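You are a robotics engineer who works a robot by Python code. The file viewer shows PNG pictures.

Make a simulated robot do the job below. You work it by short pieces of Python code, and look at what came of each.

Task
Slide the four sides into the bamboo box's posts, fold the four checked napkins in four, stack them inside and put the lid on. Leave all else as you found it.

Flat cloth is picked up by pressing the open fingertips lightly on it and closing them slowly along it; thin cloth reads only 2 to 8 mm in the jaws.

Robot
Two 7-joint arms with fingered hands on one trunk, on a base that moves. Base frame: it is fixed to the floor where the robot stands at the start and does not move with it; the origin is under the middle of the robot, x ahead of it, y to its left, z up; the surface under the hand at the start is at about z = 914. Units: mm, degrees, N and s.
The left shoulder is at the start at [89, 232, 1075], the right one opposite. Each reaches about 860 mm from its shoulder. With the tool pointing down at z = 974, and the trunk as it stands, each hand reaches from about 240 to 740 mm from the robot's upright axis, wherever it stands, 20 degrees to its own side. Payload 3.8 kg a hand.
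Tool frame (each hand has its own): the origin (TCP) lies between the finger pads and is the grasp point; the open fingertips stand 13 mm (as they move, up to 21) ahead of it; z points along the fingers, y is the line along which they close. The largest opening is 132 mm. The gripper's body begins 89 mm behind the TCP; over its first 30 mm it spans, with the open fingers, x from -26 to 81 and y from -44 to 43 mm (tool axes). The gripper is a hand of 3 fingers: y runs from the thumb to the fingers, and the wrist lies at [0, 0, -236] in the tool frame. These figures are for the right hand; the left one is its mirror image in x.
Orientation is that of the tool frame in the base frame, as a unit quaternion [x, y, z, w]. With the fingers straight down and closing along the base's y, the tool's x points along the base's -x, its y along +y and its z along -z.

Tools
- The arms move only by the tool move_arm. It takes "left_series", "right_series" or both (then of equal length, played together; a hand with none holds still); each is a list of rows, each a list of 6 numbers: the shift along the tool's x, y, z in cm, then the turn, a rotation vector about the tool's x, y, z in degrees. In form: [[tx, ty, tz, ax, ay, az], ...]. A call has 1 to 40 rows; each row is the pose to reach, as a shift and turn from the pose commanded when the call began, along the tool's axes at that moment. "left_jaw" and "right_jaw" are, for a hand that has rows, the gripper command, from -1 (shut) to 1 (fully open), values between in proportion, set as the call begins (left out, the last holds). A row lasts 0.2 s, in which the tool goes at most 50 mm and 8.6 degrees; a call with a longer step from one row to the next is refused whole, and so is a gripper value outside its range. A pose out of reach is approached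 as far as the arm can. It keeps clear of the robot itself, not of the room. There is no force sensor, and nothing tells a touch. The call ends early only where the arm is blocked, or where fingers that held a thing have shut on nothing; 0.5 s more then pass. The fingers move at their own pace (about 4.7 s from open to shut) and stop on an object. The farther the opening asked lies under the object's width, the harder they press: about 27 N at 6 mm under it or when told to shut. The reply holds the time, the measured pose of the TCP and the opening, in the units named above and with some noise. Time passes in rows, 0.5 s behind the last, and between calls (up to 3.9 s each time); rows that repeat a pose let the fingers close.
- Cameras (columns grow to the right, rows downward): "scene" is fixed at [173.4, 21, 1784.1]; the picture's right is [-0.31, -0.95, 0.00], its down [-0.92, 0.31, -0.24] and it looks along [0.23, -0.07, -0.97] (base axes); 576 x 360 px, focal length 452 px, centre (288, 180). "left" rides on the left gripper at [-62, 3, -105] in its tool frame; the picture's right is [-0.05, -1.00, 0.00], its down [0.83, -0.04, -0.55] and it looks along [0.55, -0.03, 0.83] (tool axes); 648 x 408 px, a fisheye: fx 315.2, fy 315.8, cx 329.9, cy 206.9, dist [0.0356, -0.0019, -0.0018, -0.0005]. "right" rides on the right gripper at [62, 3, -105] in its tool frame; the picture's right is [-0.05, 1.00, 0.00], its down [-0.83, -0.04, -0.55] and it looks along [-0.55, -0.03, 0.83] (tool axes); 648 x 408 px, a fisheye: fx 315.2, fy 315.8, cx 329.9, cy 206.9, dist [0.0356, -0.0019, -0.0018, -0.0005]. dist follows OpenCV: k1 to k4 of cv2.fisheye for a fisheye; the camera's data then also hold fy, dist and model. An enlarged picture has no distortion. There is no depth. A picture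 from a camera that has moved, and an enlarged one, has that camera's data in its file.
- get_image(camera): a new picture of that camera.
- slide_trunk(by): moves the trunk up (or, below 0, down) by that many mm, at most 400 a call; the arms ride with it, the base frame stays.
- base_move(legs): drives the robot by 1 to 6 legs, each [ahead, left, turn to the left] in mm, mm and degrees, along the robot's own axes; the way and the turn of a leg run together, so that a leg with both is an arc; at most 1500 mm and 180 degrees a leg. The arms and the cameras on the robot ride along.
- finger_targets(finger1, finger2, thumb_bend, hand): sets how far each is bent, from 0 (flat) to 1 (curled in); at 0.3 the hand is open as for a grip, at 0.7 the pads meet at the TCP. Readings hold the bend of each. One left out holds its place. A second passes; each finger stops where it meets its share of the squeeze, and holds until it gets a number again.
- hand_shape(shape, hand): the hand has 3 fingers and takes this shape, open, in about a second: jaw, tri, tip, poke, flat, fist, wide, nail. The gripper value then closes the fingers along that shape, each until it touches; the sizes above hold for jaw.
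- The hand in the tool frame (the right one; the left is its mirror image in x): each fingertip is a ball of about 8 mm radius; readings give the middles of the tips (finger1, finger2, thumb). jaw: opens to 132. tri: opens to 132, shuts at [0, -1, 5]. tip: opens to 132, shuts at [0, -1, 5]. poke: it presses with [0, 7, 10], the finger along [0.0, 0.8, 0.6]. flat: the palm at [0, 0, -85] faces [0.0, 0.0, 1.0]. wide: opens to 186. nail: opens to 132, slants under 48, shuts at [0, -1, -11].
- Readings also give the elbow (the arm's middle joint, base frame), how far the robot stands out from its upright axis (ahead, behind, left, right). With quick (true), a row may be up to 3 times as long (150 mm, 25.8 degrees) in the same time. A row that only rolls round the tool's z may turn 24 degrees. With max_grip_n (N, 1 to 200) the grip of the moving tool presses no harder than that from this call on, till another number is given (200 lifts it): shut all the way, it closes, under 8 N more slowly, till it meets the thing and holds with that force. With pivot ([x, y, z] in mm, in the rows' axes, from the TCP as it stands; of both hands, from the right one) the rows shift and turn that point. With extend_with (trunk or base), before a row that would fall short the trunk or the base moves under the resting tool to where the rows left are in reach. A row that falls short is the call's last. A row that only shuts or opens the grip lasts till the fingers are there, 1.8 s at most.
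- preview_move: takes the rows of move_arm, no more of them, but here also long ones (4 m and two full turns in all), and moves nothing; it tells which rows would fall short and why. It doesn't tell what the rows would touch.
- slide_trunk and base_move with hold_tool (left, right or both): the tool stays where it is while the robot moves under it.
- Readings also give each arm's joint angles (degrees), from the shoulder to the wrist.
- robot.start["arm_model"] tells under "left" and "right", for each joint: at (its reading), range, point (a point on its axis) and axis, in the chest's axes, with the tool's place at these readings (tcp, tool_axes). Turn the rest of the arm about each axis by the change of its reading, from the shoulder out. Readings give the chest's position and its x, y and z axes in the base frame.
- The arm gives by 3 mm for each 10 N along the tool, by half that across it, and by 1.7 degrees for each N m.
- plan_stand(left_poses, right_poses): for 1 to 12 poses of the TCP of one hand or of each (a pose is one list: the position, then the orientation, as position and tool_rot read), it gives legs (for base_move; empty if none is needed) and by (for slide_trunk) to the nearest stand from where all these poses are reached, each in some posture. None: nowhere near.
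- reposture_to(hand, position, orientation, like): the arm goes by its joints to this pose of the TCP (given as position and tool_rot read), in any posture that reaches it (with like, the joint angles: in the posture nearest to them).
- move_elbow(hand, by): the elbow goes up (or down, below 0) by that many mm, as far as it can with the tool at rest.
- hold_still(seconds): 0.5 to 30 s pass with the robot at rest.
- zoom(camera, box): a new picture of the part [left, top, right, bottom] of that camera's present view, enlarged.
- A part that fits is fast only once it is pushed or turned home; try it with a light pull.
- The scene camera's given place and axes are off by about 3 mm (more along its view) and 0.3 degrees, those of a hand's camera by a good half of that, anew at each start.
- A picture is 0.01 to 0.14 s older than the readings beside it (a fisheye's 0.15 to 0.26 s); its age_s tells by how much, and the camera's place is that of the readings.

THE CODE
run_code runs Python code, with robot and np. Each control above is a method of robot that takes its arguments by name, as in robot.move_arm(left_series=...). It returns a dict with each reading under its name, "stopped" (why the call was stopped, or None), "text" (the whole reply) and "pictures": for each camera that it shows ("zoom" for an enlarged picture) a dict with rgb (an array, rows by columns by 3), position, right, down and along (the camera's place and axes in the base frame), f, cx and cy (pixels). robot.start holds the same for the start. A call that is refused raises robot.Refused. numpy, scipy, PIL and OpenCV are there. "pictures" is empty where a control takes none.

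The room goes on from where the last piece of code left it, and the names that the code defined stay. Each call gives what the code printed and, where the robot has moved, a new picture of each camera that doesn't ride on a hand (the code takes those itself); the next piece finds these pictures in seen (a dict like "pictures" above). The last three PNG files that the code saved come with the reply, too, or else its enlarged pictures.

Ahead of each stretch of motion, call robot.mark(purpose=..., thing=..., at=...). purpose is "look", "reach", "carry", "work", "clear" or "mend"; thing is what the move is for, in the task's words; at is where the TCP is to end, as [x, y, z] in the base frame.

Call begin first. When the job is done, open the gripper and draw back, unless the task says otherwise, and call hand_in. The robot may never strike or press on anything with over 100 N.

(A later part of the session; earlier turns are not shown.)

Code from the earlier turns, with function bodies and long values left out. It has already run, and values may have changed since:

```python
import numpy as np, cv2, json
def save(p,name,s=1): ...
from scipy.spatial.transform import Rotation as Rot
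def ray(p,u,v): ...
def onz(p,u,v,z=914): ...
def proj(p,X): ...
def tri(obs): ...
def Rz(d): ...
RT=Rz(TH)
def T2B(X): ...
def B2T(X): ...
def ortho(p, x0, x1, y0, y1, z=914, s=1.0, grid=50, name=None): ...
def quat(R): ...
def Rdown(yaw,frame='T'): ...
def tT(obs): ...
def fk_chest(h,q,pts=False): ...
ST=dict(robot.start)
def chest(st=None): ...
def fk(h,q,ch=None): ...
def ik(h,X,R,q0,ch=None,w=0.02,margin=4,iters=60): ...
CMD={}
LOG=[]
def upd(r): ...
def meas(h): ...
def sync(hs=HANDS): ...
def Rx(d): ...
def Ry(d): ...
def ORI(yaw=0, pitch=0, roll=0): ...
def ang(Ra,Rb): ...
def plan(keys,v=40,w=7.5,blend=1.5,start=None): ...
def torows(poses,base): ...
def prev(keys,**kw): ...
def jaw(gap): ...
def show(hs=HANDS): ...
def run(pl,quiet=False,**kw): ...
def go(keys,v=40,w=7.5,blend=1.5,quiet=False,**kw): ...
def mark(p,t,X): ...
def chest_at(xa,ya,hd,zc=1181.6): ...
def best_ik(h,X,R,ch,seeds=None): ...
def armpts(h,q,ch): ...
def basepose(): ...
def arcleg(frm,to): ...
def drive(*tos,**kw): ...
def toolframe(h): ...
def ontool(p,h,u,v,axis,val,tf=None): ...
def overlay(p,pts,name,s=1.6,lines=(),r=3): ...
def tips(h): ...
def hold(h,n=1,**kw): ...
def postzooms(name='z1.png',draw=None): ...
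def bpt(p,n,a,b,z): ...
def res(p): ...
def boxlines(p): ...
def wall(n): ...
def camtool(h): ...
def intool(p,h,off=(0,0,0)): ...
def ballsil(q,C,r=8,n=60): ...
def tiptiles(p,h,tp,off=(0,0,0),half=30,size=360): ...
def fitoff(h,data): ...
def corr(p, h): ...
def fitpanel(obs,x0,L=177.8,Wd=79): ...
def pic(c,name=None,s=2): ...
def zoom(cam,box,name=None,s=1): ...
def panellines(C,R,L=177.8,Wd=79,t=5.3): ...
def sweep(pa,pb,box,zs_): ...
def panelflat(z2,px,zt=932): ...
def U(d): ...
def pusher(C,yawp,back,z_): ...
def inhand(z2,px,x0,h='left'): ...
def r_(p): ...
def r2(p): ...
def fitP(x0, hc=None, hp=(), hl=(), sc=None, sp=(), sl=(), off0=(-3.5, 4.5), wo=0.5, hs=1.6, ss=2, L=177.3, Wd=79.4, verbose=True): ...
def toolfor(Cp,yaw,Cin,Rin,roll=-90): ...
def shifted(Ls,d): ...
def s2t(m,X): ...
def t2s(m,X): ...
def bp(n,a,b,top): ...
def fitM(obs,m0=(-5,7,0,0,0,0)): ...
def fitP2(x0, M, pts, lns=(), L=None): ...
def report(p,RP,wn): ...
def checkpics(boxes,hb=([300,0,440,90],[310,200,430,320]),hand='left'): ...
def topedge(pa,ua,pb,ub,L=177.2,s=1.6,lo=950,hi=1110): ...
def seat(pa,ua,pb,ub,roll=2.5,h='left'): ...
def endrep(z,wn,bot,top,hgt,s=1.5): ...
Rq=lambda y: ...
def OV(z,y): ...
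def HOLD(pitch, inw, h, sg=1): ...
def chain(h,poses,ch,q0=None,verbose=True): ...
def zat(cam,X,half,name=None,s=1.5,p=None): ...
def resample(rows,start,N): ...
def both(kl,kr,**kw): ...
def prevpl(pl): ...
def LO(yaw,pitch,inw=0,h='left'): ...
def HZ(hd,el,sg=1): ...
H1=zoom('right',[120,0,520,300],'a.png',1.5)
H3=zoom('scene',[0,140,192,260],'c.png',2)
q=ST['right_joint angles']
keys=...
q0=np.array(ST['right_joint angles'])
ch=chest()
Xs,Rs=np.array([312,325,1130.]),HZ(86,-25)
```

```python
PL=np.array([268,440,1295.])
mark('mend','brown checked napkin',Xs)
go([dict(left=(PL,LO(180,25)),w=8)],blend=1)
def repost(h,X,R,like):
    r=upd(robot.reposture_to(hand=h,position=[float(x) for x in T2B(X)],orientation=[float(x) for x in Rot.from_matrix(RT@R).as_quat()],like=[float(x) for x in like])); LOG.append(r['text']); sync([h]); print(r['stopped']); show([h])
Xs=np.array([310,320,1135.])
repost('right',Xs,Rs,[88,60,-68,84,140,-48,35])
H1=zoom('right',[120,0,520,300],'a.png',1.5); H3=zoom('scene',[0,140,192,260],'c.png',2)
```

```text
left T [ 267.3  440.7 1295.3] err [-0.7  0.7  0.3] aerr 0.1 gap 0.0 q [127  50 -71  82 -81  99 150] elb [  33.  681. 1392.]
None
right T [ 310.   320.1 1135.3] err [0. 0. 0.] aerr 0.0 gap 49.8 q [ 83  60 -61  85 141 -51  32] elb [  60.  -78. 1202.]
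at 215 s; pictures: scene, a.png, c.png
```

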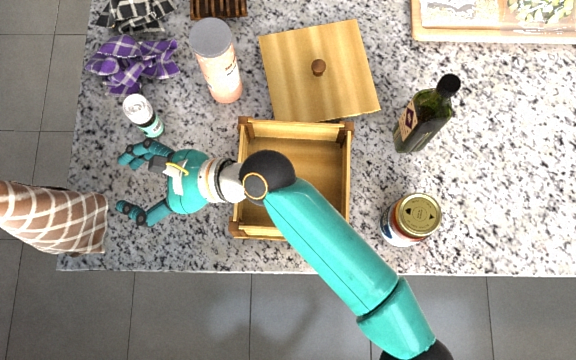

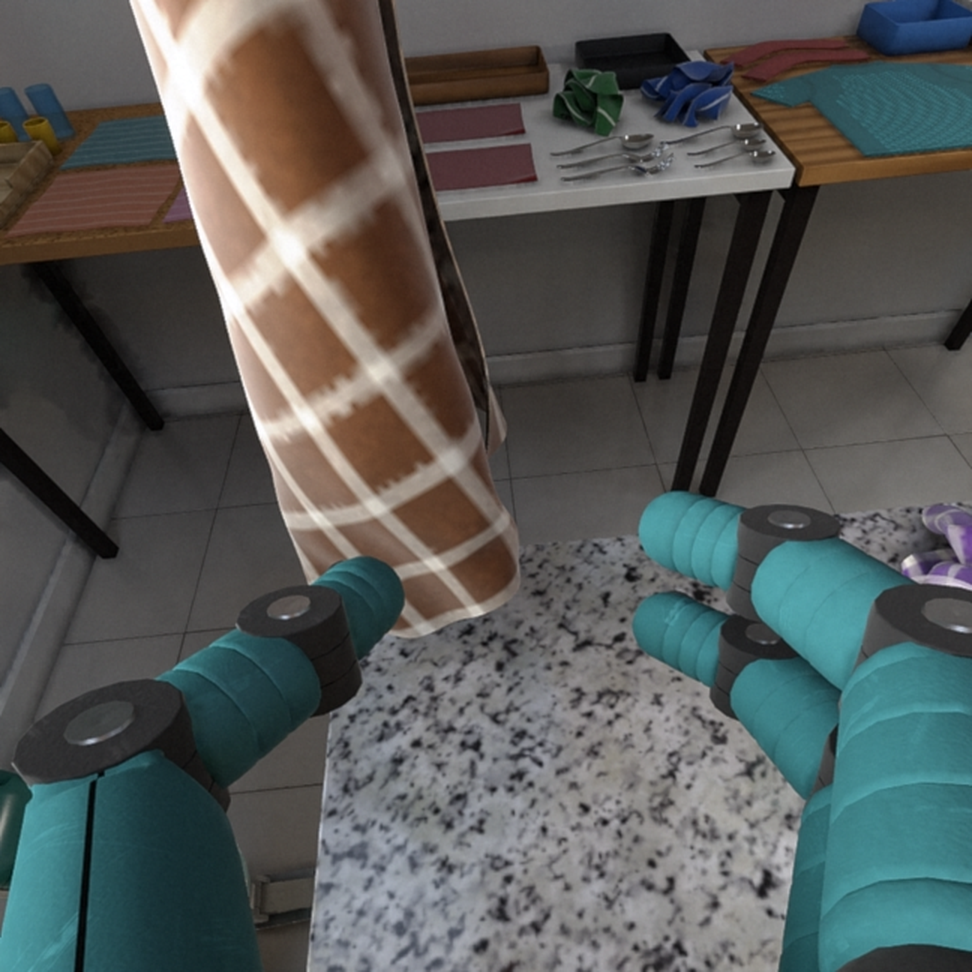

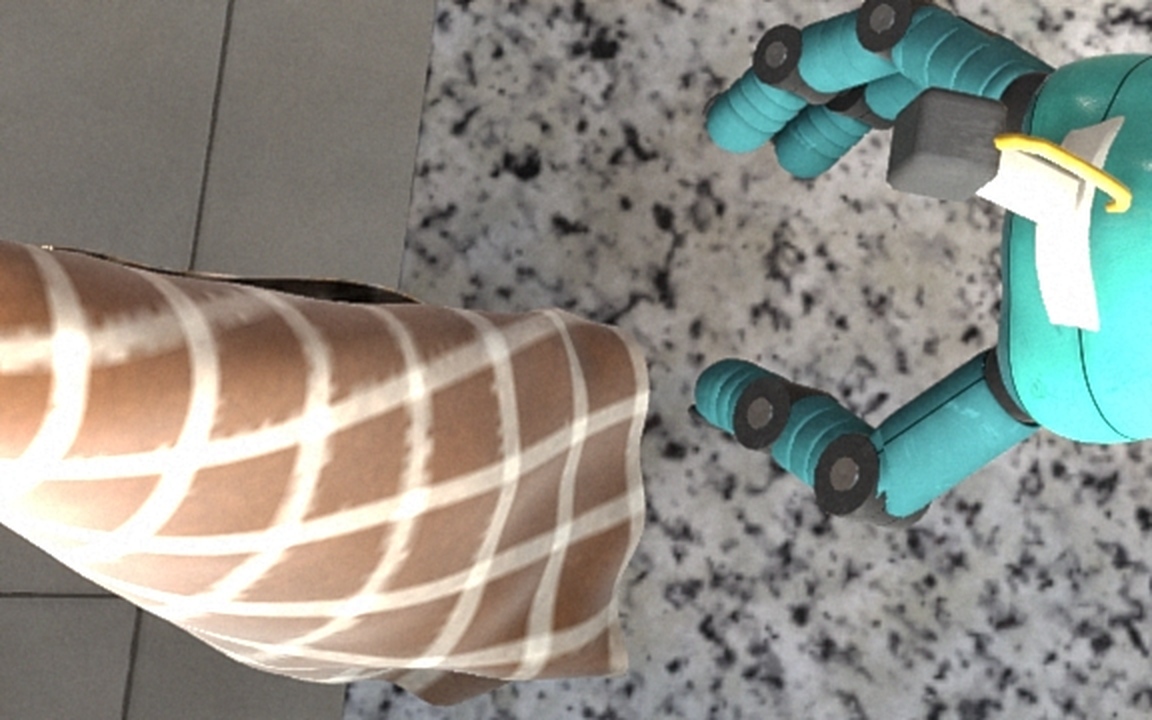

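```python
H1=zoom('right',[200,0,440,240],'a.png',1.5); H3=zoom('scene',[0,150,128,230],'c.png',2); H2=zoom('left',[0,0,648,408],'b.png',1.5)
```

```text
at 215 s; pictures: a.png, c.png, b.png
```

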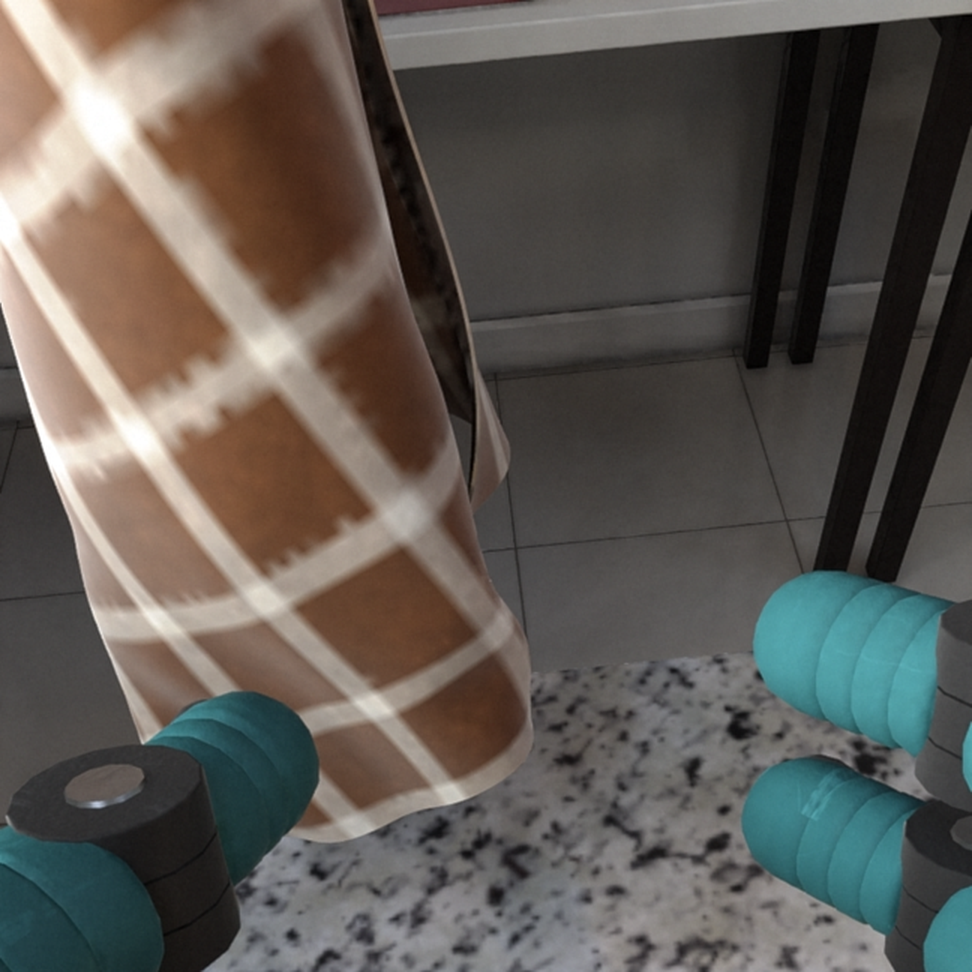

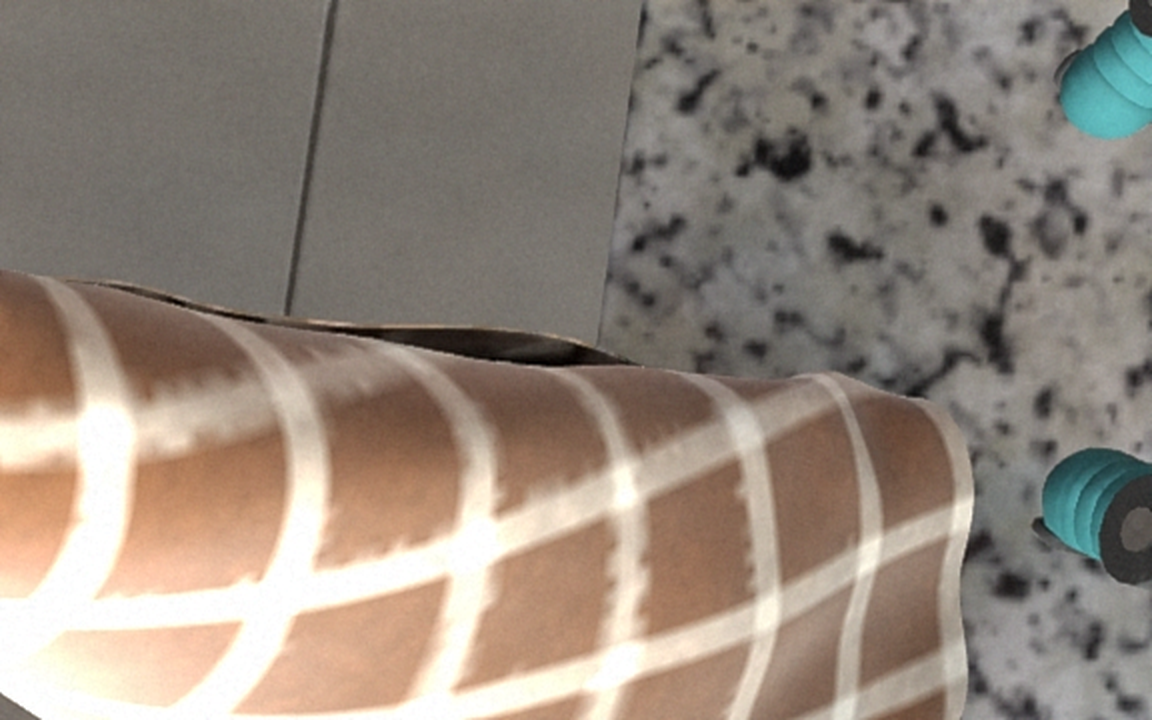

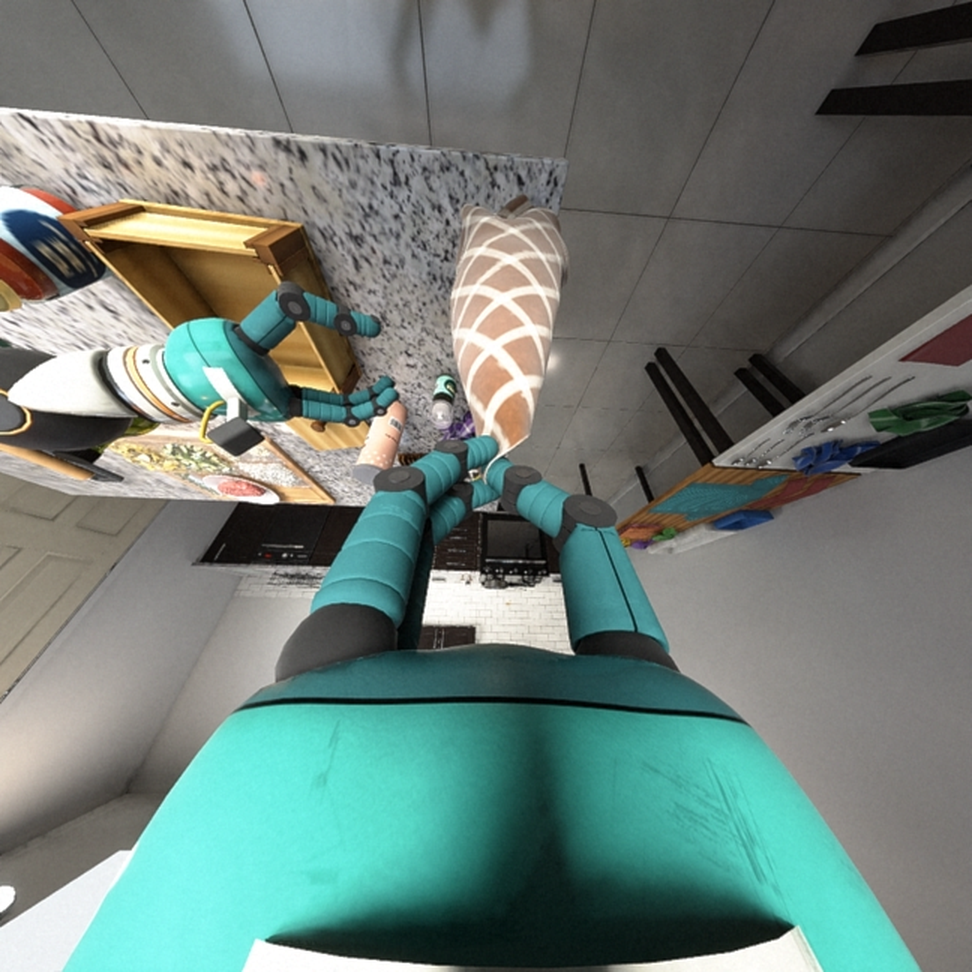

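```python
mark('work','brown checked napkin',[345,440,1185])
pl=both([dict(left=((268,440,1255),LO(176,25)),v=20),dict(left=((345,440,1185),LO(170,25)),v=16),dict(n=0.5)],[dict(right=((335,315,1070),HZ(84,-33))),dict(n=0.5)],blend=2)
if prevpl(pl):
    run(pl)
    H1=zoom('right',[120,0,520,300],'a.png',1.5); H3=zoom('scene',[0,110,192,230],'c.png',2)
```

```text
12 rows: every row is in reach
left T [ 344.1  440.4 1185.6] err [-0.9  0.4  0.6] aerr 0.3 gap 0.0 q [116  46 -77  78 -89  86 138] elb [  68.  674. 1338.]
right T [ 334.6  315.3 1069.3] err [-0.4  0.3 -0.7] aerr 0.6 gap 49.8 q [ 83  56 -67  79 136 -53  31] elb [  74.  -57. 1193.]
at 219 s; pictures: scene, a.png, c.png
```

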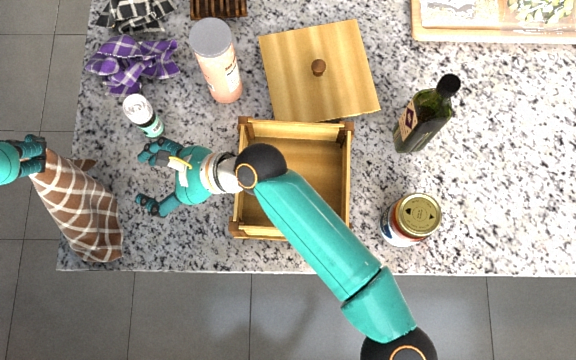

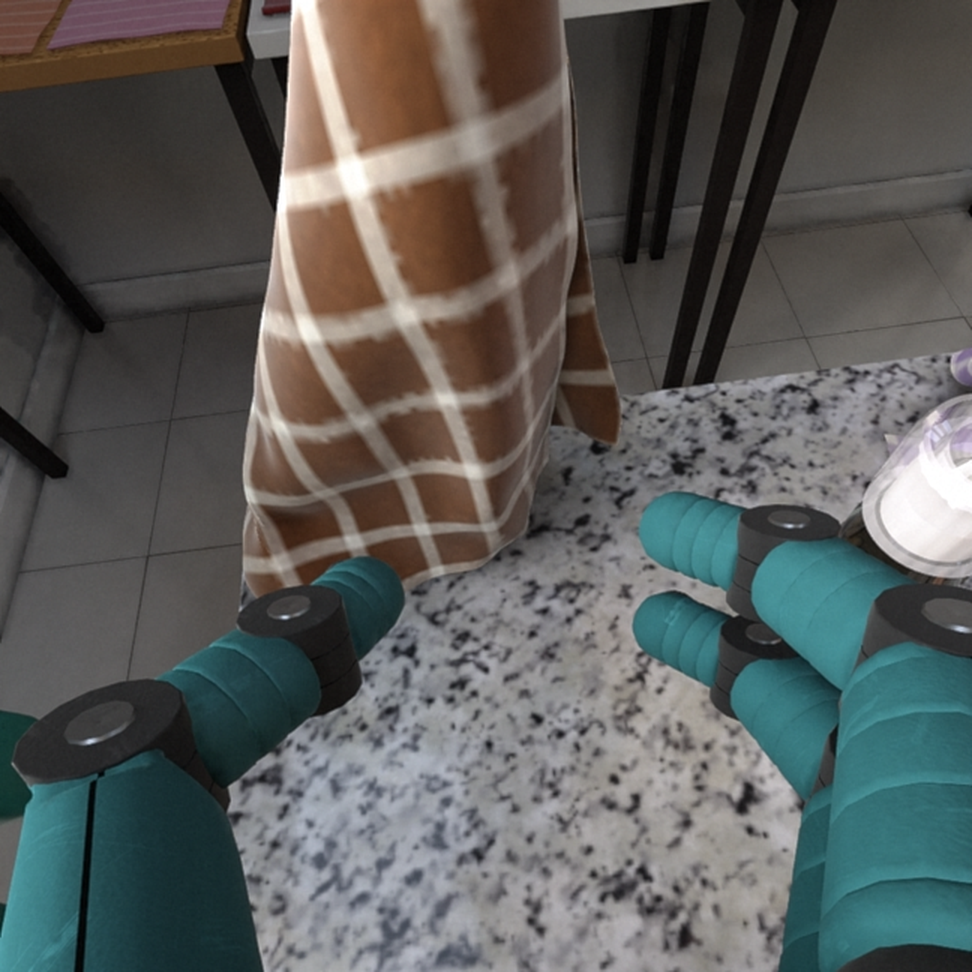

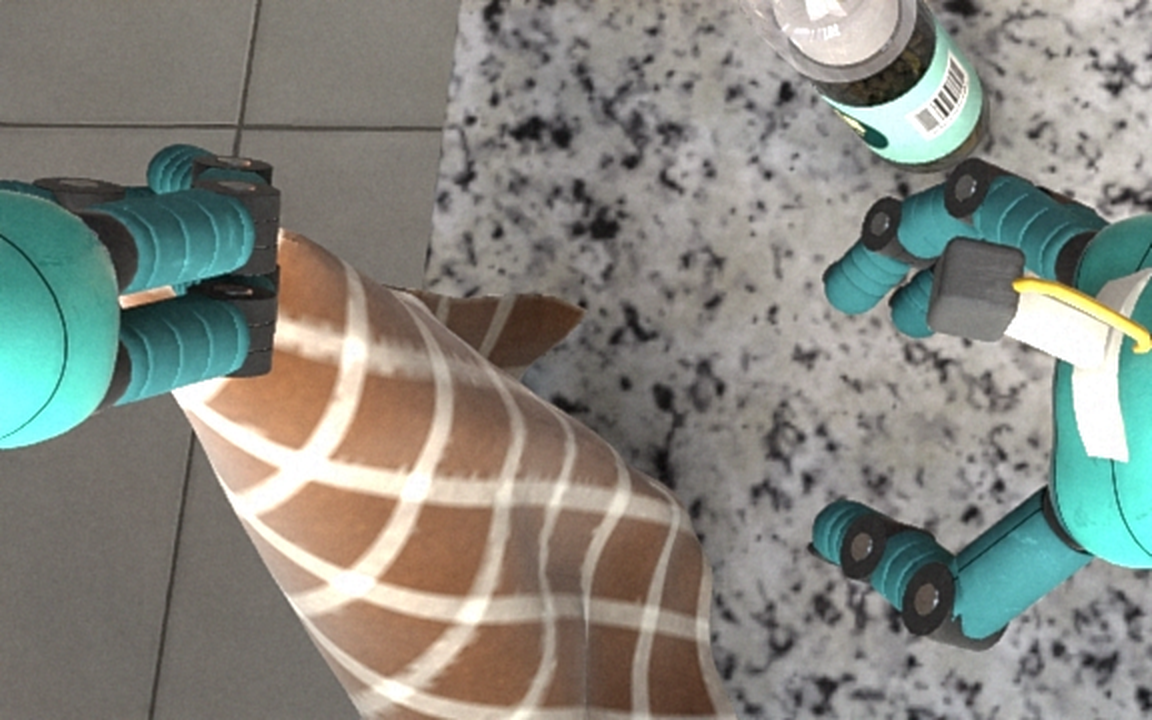

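```python
H1=zoom('right',[270,50,430,210],'a.png',1.5); H3=zoom('scene',[48,138,128,188],'c.png',2)
```

```text
at 219 s; pictures: a.png, c.png
```

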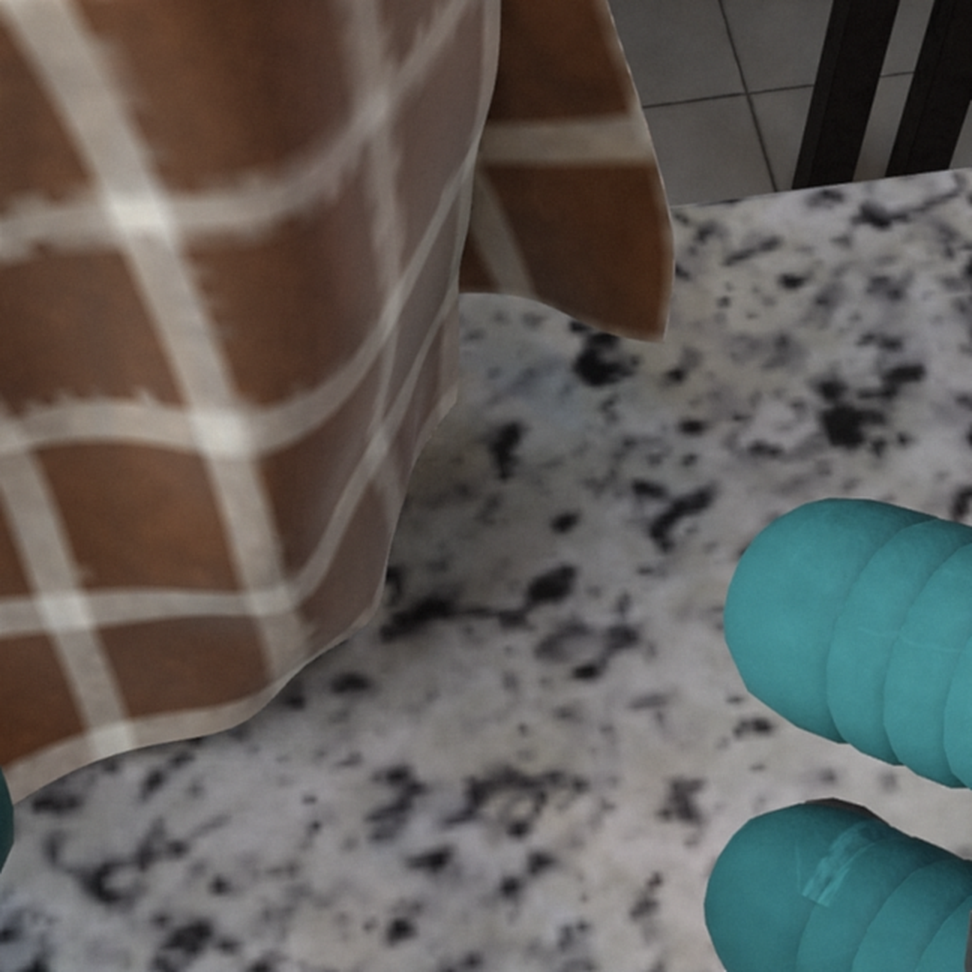

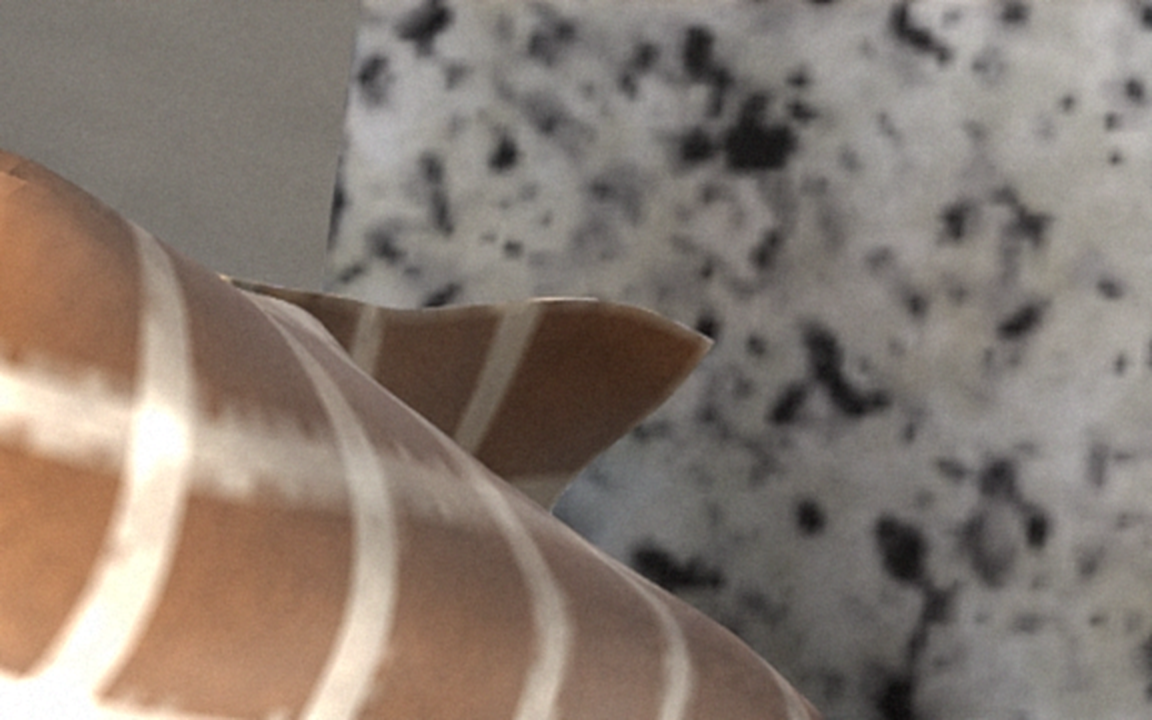

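```python
Ct,e=tT([(H1,662/1.5,342/1.5),(H3,713/2,343/2)]); print(Ct,e)
C6,e=tT([(H1,650/1.5,138/1.5),(H3,522/2,301/2)]); print(C6,e)
C1,e=tT([(H1,517/1.5,295/1.5),(H3,560/2,493/2)]); print(C1,e)
print(tT([(H1,378/1.5,110/1.5),(H3,500/2,500/2)]))
n=np.cross(C6-Ct,C1-Ct); print(n/np.linalg.norm(n),np.linalg.norm(C6-Ct),np.linalg.norm(C1-Ct))
```

```text
[385.6 427.6 986.2] [1.7 1.7]
[ 384.4  442.2 1008.1] [1.6 1.6]
[369.2 451.  973.7] [2.1 2.1]
(array([ 350.7,  432.1, 1027.6]), array([1.5, 1.5]))
[-0.9 -0.5  0.3] 26.351095853866973 31.13465442263137
at 219 s; pictures: none, as the robot has not moved
```

```python
mark('reach','brown checked napkin',[380,449,993])
bp=basepose()
drive((bp[0]+55,bp[1],bp[2]),hold_tool='left')
Rc=Rz(100)@Ry(27)@Rx(-8)@Rz(-0)@HZ(0,0)
print(Rc.round(2))
pl=plan([dict(right=((380,385,1040),HZ(94,-29)),v=25),dict(right=((384,412,1012),Rc),v=18),dict(n=0.7)])
if prevpl(pl):
    run(pl,right_jaw=jaw(36))
    H1=zoom('right',[230,90,430,290],'a.png',1.5); H3=zoom('scene',[48,128,176,208],'c.png',2)
```

```text
stopped None base [-176.2  348.6    1.8] chest [-71.0, 393.7, 1182.1] out [630.0, 280.0, 410.0, 480.0]
left T [ 344.3  439.9 1185. ] err [0. 0. 0.] aerr 0.0 gap 0.0 q [117  51 -76  93 -88  88 147] elb [ 109.  700. 1346.]
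right T [ 389.9  314.9 1069.2] err [0. 0. 0.] aerr 0.0 gap 49.8 q [ 83  56 -67  79 136 -53  31] elb [ 128.  -58. 1193.]
[[-0.2  1.  -0.1]
 [ 0.4  0.2  0.9]
 [ 0.9  0.1 -0.5]]
8 rows: every row is in reach
right T [ 383.8  412.1 1012.2] err [-0.2  0.1  0.2] aerr 0.3 gap 36.0 q [ 80  33 -60  54 136 -66   4] elb [ 164.   48. 1130.]
at 223 s; pictures: scene, a.png, c.png
```

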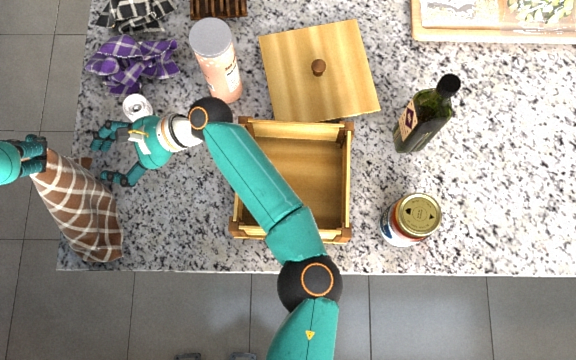

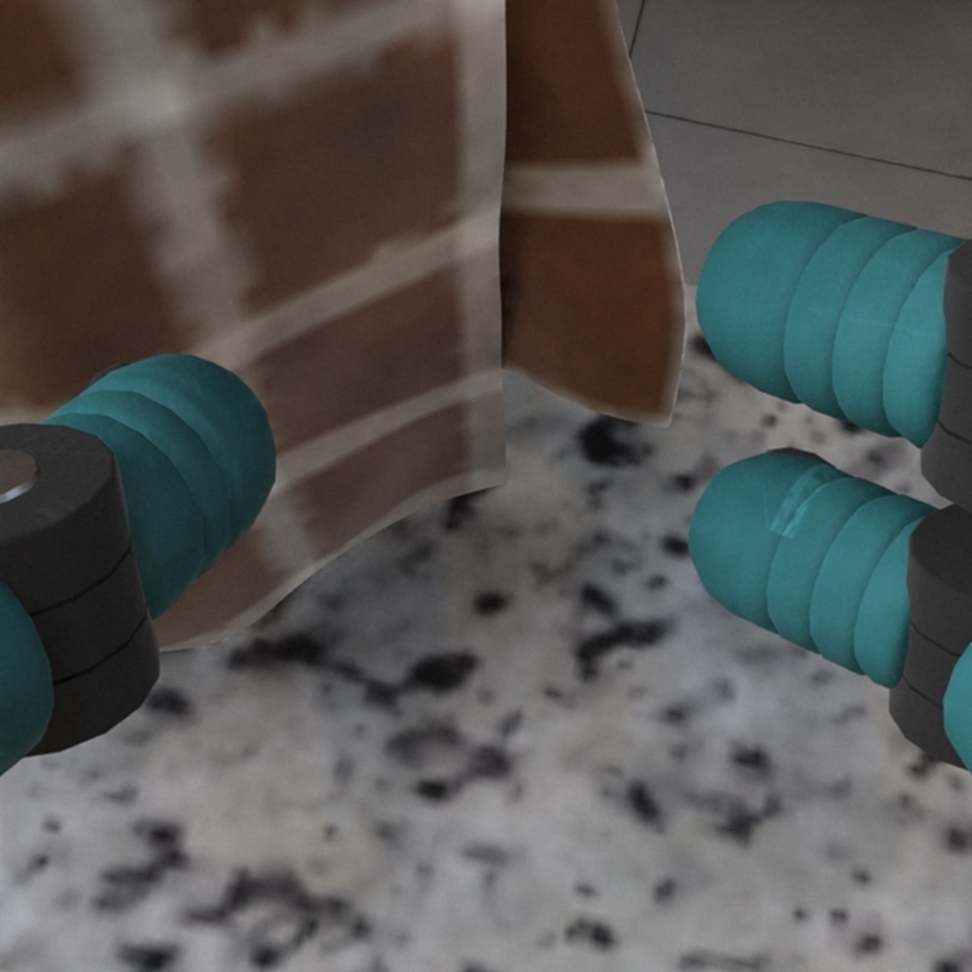

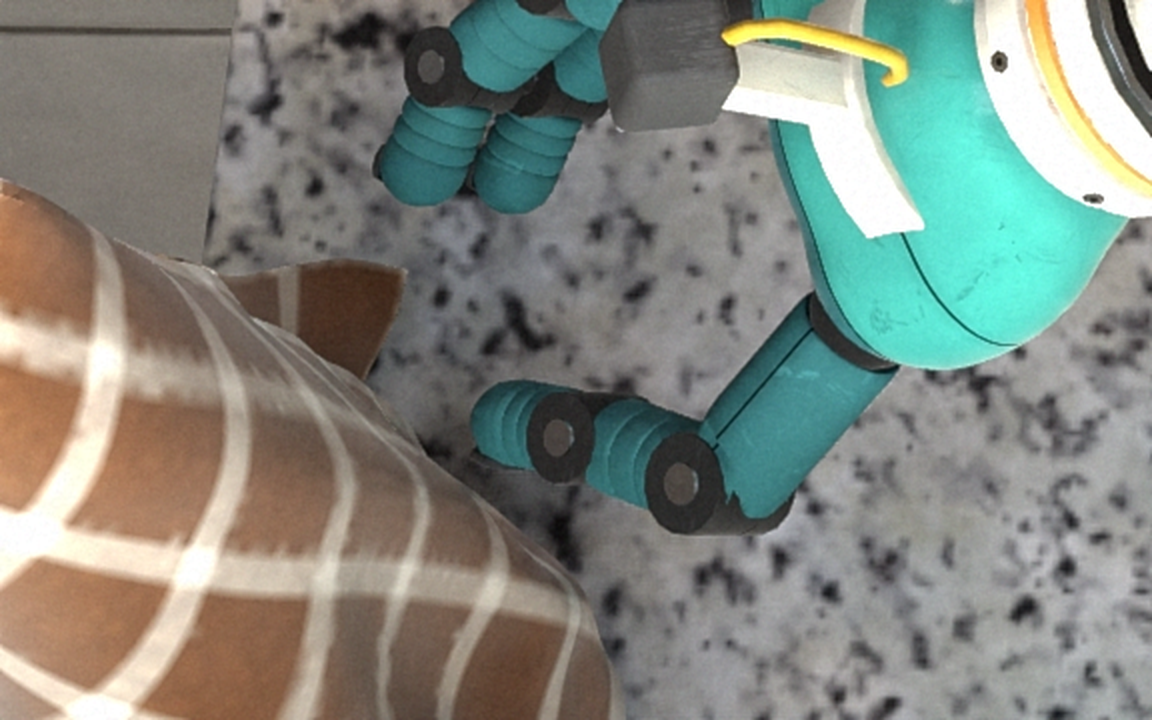

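```python
Ct,e=tT([(H1,668/1.5,427/1.5),(H3,406/2,270/2)]); print(Ct,e)
C6,e=tT([(H1,662/1.5,188/1.5),(H3,290/2,266/2)]); print(C6,e)
print('CD',tT([(H1,560/1.5,393/1.5),(H3,365/2,380/2)]))
print('Bx',tT([(H1,482/1.5,232/1.5),(H3,312/2,395/2)]),tT([(H1,485/1.5,385/1.5),(H3,365/2,412/2)]),tT([(H1,165/1.5,100/1.5),(H3,327/2,578/2)]),tT([(H1,225/1.5,345/1.5),(H3,398/2,588/2)]))
print(np.array(tips('right')).round(1))
overlay(H3,list(np.array(tips('right'))),'c.png',2,r=6);
overlay(H1,list(np.array(tips('right')))+[Ct,C6],'a.png',1.5,r=6);
```

```text
[397.9 444.5 974.7] [4.2 4.2]
[ 390.6  454.8 1001.9] [3.8 3.8]
CD (array([383.3, 465.9, 945.3]), array([6.3, 6.3]))
Bx (array([370.5, 459.4, 981.6]), array([6.1, 6.1])) (array([374.1, 462.9, 948.5]), array([5., 5.])) (array([332.4, 451.8, 992.9]), array([11., 11.])) (array([337.1, 455.7, 948.3]), array([8.5, 8.5]))
[[ 404.3  426.9 1023.6]
 [ 409.7  417.  1002.4]
 [ 356.9  409.9 1007.5]]
at 223 s; pictures: c.png, a.png
```

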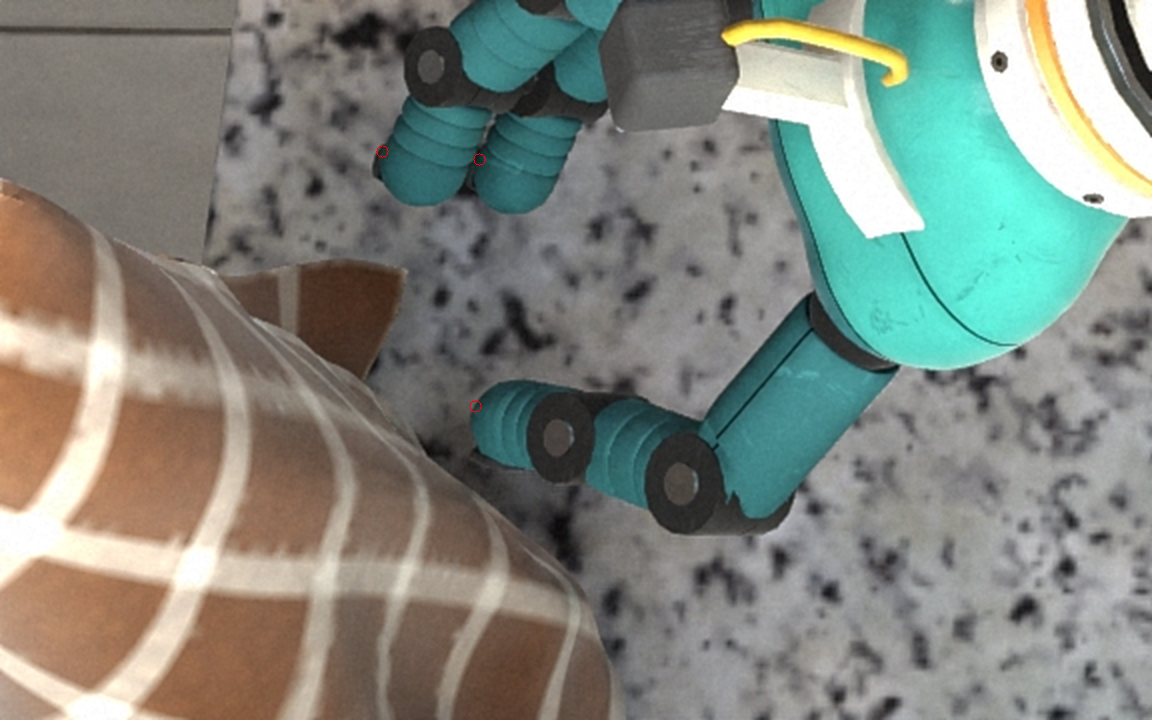

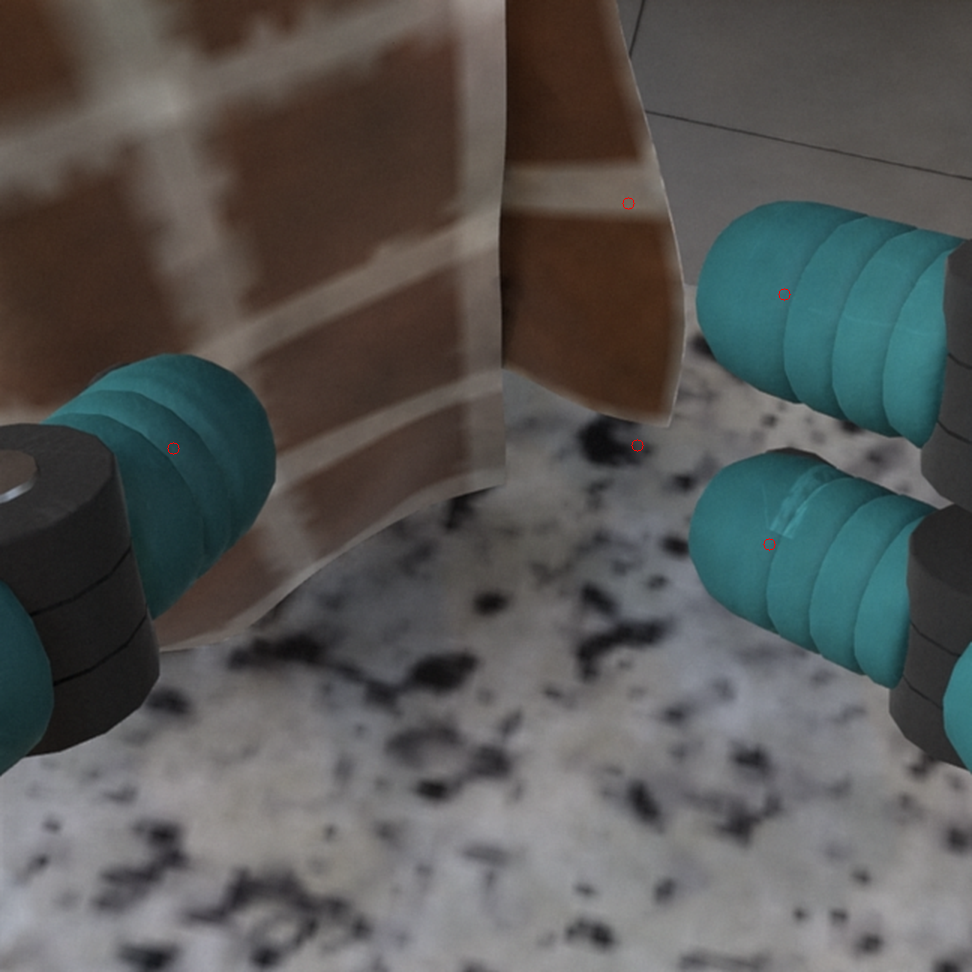

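```python
def sh(p,d):
    q=dict(p); q['position']=p['position']+RT@np.array(d,float); return q
def scoff(p,pts,uvs):
    ds=[]
    for X,(u,v) in zip(pts,uvs): ds.append(X-B2T(onz(p,u,v,X[2])))
    return np.mean(ds,0)
dR=scoff(H3,tips('right'),[(422/2,170/2),(517/2,175/2),(508/2,422/2)]); print(dR)
H3s=sh(H3,dR)
Ct,e=tT([(H1,668/1.5,427/1.5),(H3s,406/2,270/2)]); print(Ct,e)
C6,e=tT([(H1,662/1.5,188/1.5),(H3s,290/2,266/2)]); print(C6,e,np.linalg.norm(C6-Ct))
print('CD',tT([(H1,560/1.5,393/1.5),(H3s,372/2,365/2)]))
print('Bx',tT([(H1,482/1.5,232/1.5),(H3s,312/2,395/2)]),tT([(H1,485/1.5,385/1.5),(H3s,365/2,412/2)]))
print(B2T(H1['position']))
```

```text
[3.4 7.7 0. ]
[401.2 453.9 965.8] [0.9 0.9]
[393.2 464.  995.3] [0.9 0.9] 32.15288667780692
CD (array([386.1, 467.9, 947.9]), array([2.1, 2.1]))
Bx (array([372.2, 466.2, 977.8]), array([2.7, 2.7])) (array([375.8, 468.9, 945.3]), array([1.4, 1.4]))
[ 389.6  346.1 1110.8]
at 223 s; pictures: none, as the robot has not moved
```

```python
Gc=np.array([402,463,976.])
mark('reach','brown checked napkin',Gc)
pl=plan([dict(right=(Gc-Rc[:,2]*32,Rc),v=14),dict(right=(Gc,Rc),v=12),dict(n=0.7)],blend=1)
if prevpl(pl):
    run(pl,right_jaw=jaw(24))
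    H1=zoom('right',[230,90,430,290],'a.png',1.5); H3=zoom('scene',[28,118,156,198],'c.png',2)
```

```text
8 rows: every row is in reach
right T [401.7 463.3 976.6] err [-0.3  0.3  0.6] aerr 0.2 gap 23.6 q [ 83  18 -60  32 135 -70  -4] elb [ 168.  133. 1121.]
at 225 s; pictures: scene, a.png, c.png
```

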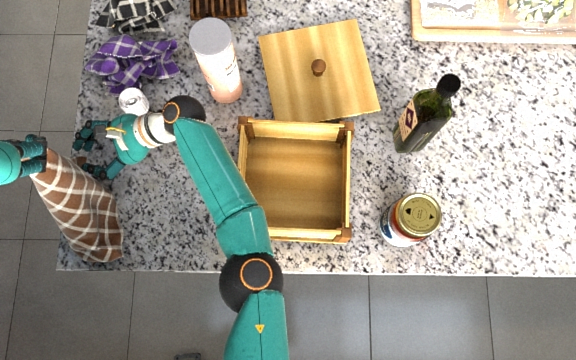

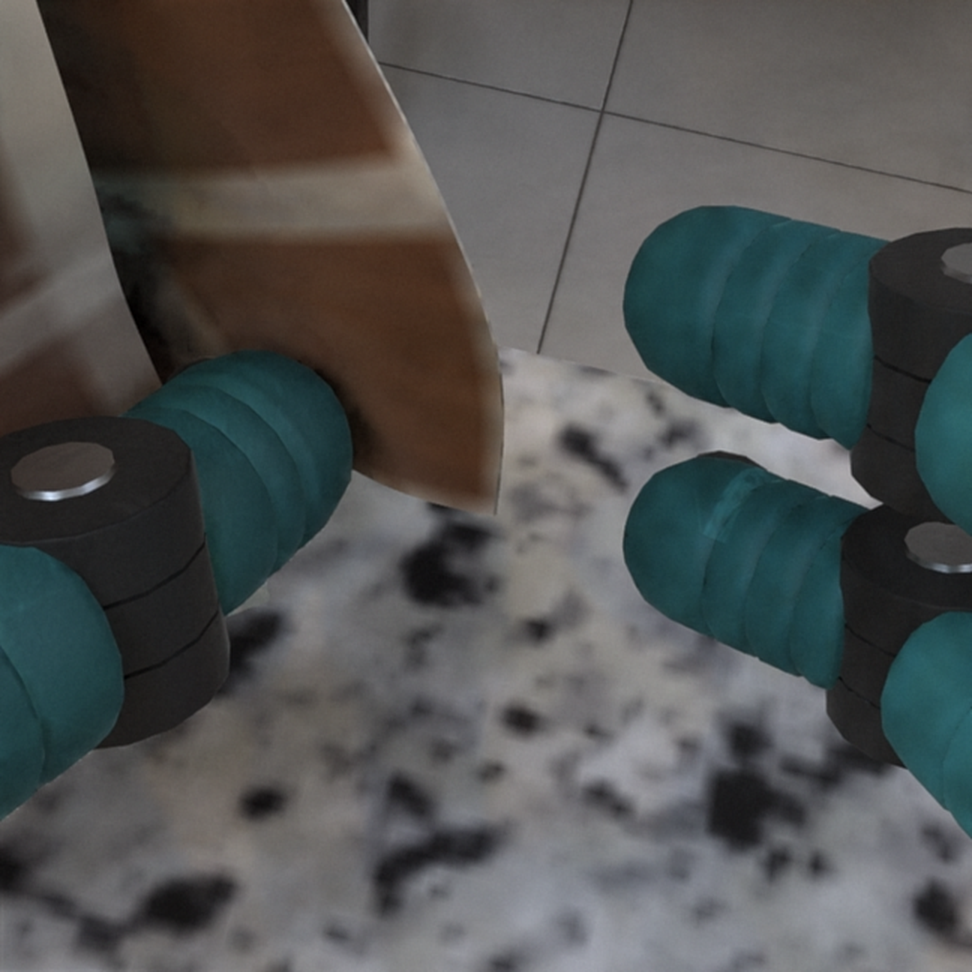

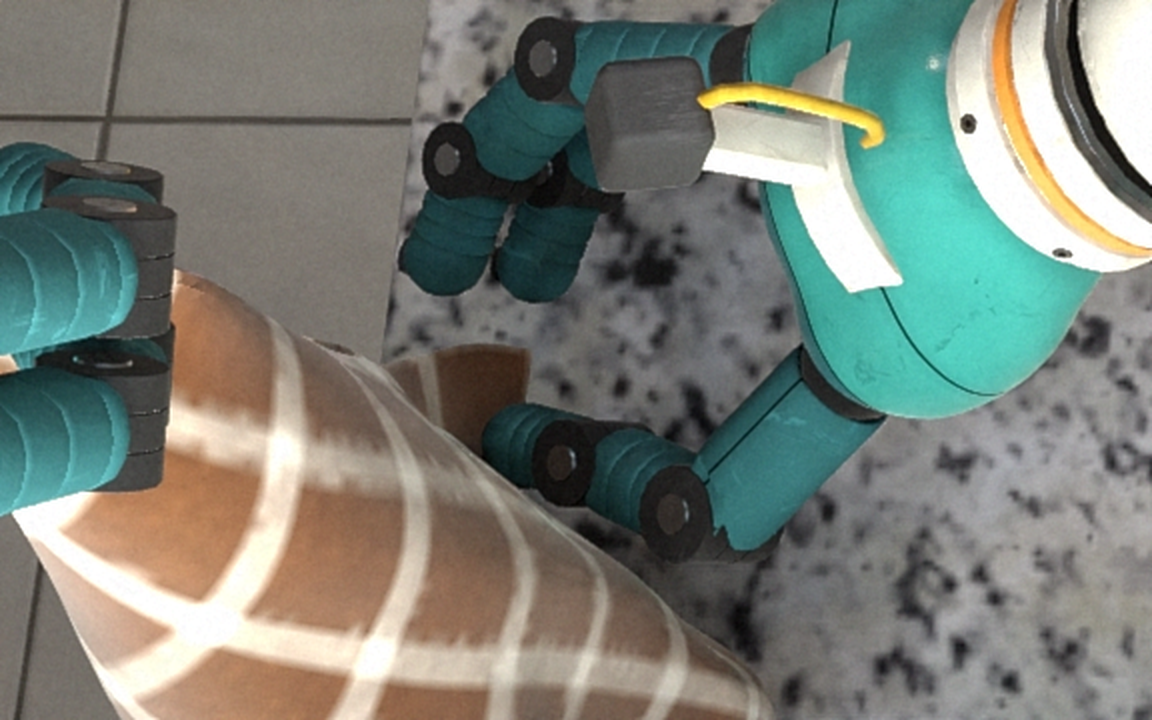

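```python
zp=zoom('scene',[90,70,202,140],'a.png',2)
overlay(zp,[(476,353,1028),(476,353,915)],'a.png',2,r=6)
zl=zoom('left',[0,0,648,408],'b.png',1.5)
show()
```

```text
left T [ 344.2  440.1 1185.2] err [-0.2  0.2  0.2] aerr 0.0 gap 0.0 q [117  51 -76  93 -88  88 147] elb [ 109.  700. 1346.]
right T [401.7 463.3 976.6] err [-0.3  0.3  0.6] aerr 0.2 gap 23.6 q [ 83  18 -60  32 135 -70  -4] elb [ 168.  133. 1121.]
at 225 s; pictures: a.png, b.png
```

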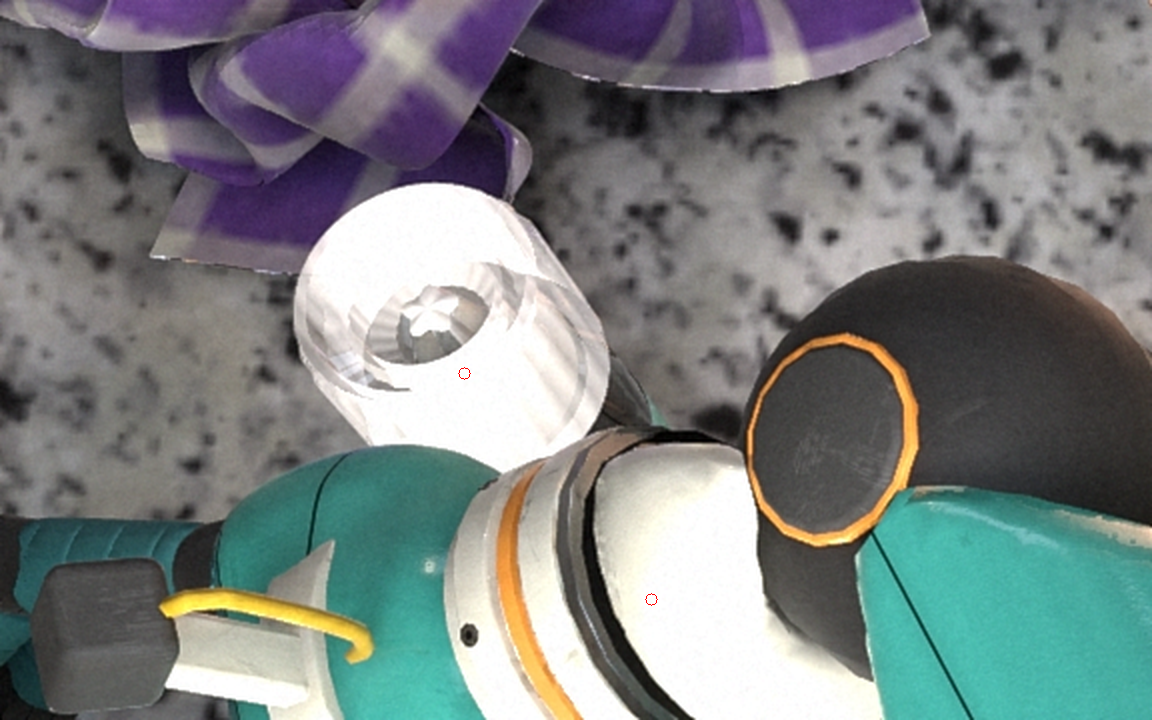

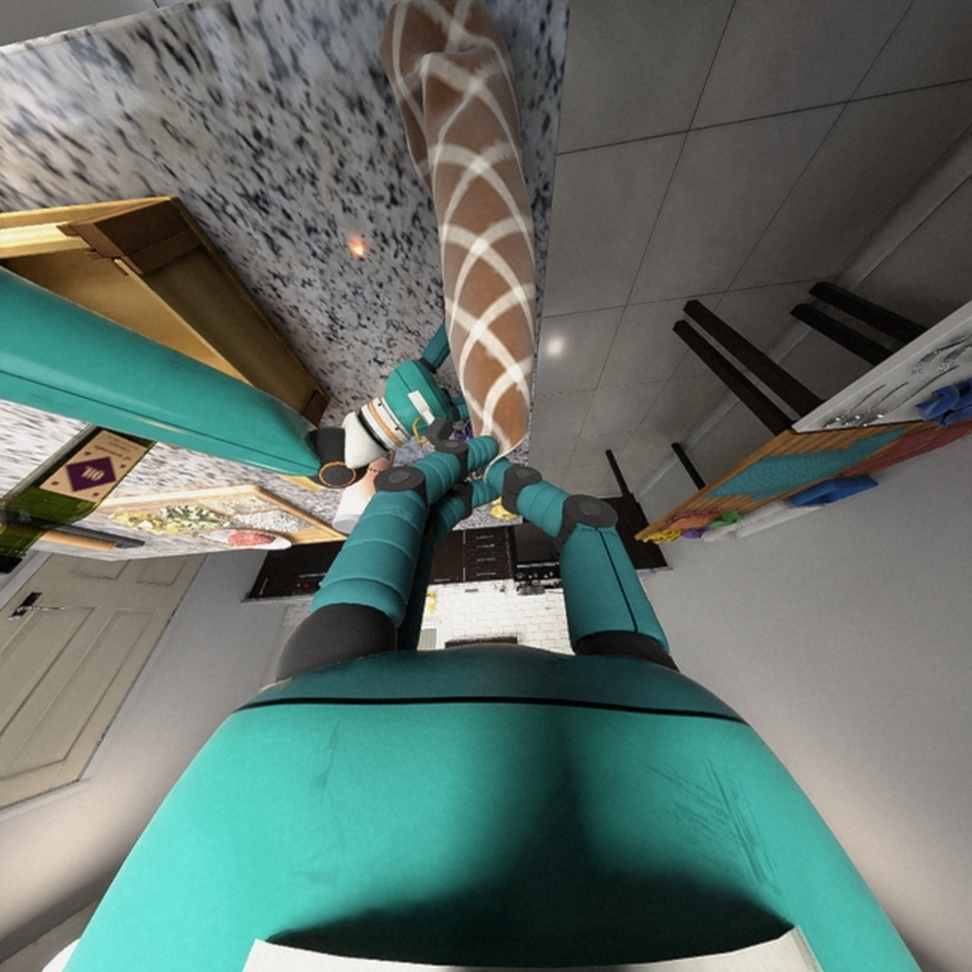

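```python
Gc=np.array([397,466,980.]); Rc2=Rz(-3)@Rc
mark('reach','brown checked napkin',Gc)
go([dict(right=(Gc,Rc2),n=2)],blend=0.5,quiet=True)
hold('right',1,right_jaw=-1,max_grip_n=15)
print(ST['right_fingertips'],ST['right_bend'])
H1=zoom('right',[230,90,430,290],'b.png',1.3)
zp=zoom('scene',[90,70,202,140]); overlay(zp,[(476,353,1028),(476,353,915)],'a.png',1.6,r=6);
```

```text
right T [396.5 466.5 980.1] err [-0.5  0.5  0.1] aerr 0.1 gap 0.0 q [ 81  24 -64  45 137 -61   2] elb [ 169.  102. 1120.]
[[12.5, 4.0, 4.3], [-12.7, 4.2, 5.0], [0.1, -1.8, 3.9]] [0.72, 0.72, 0.7]
at 229 s; pictures: scene, b.png, a.png
```

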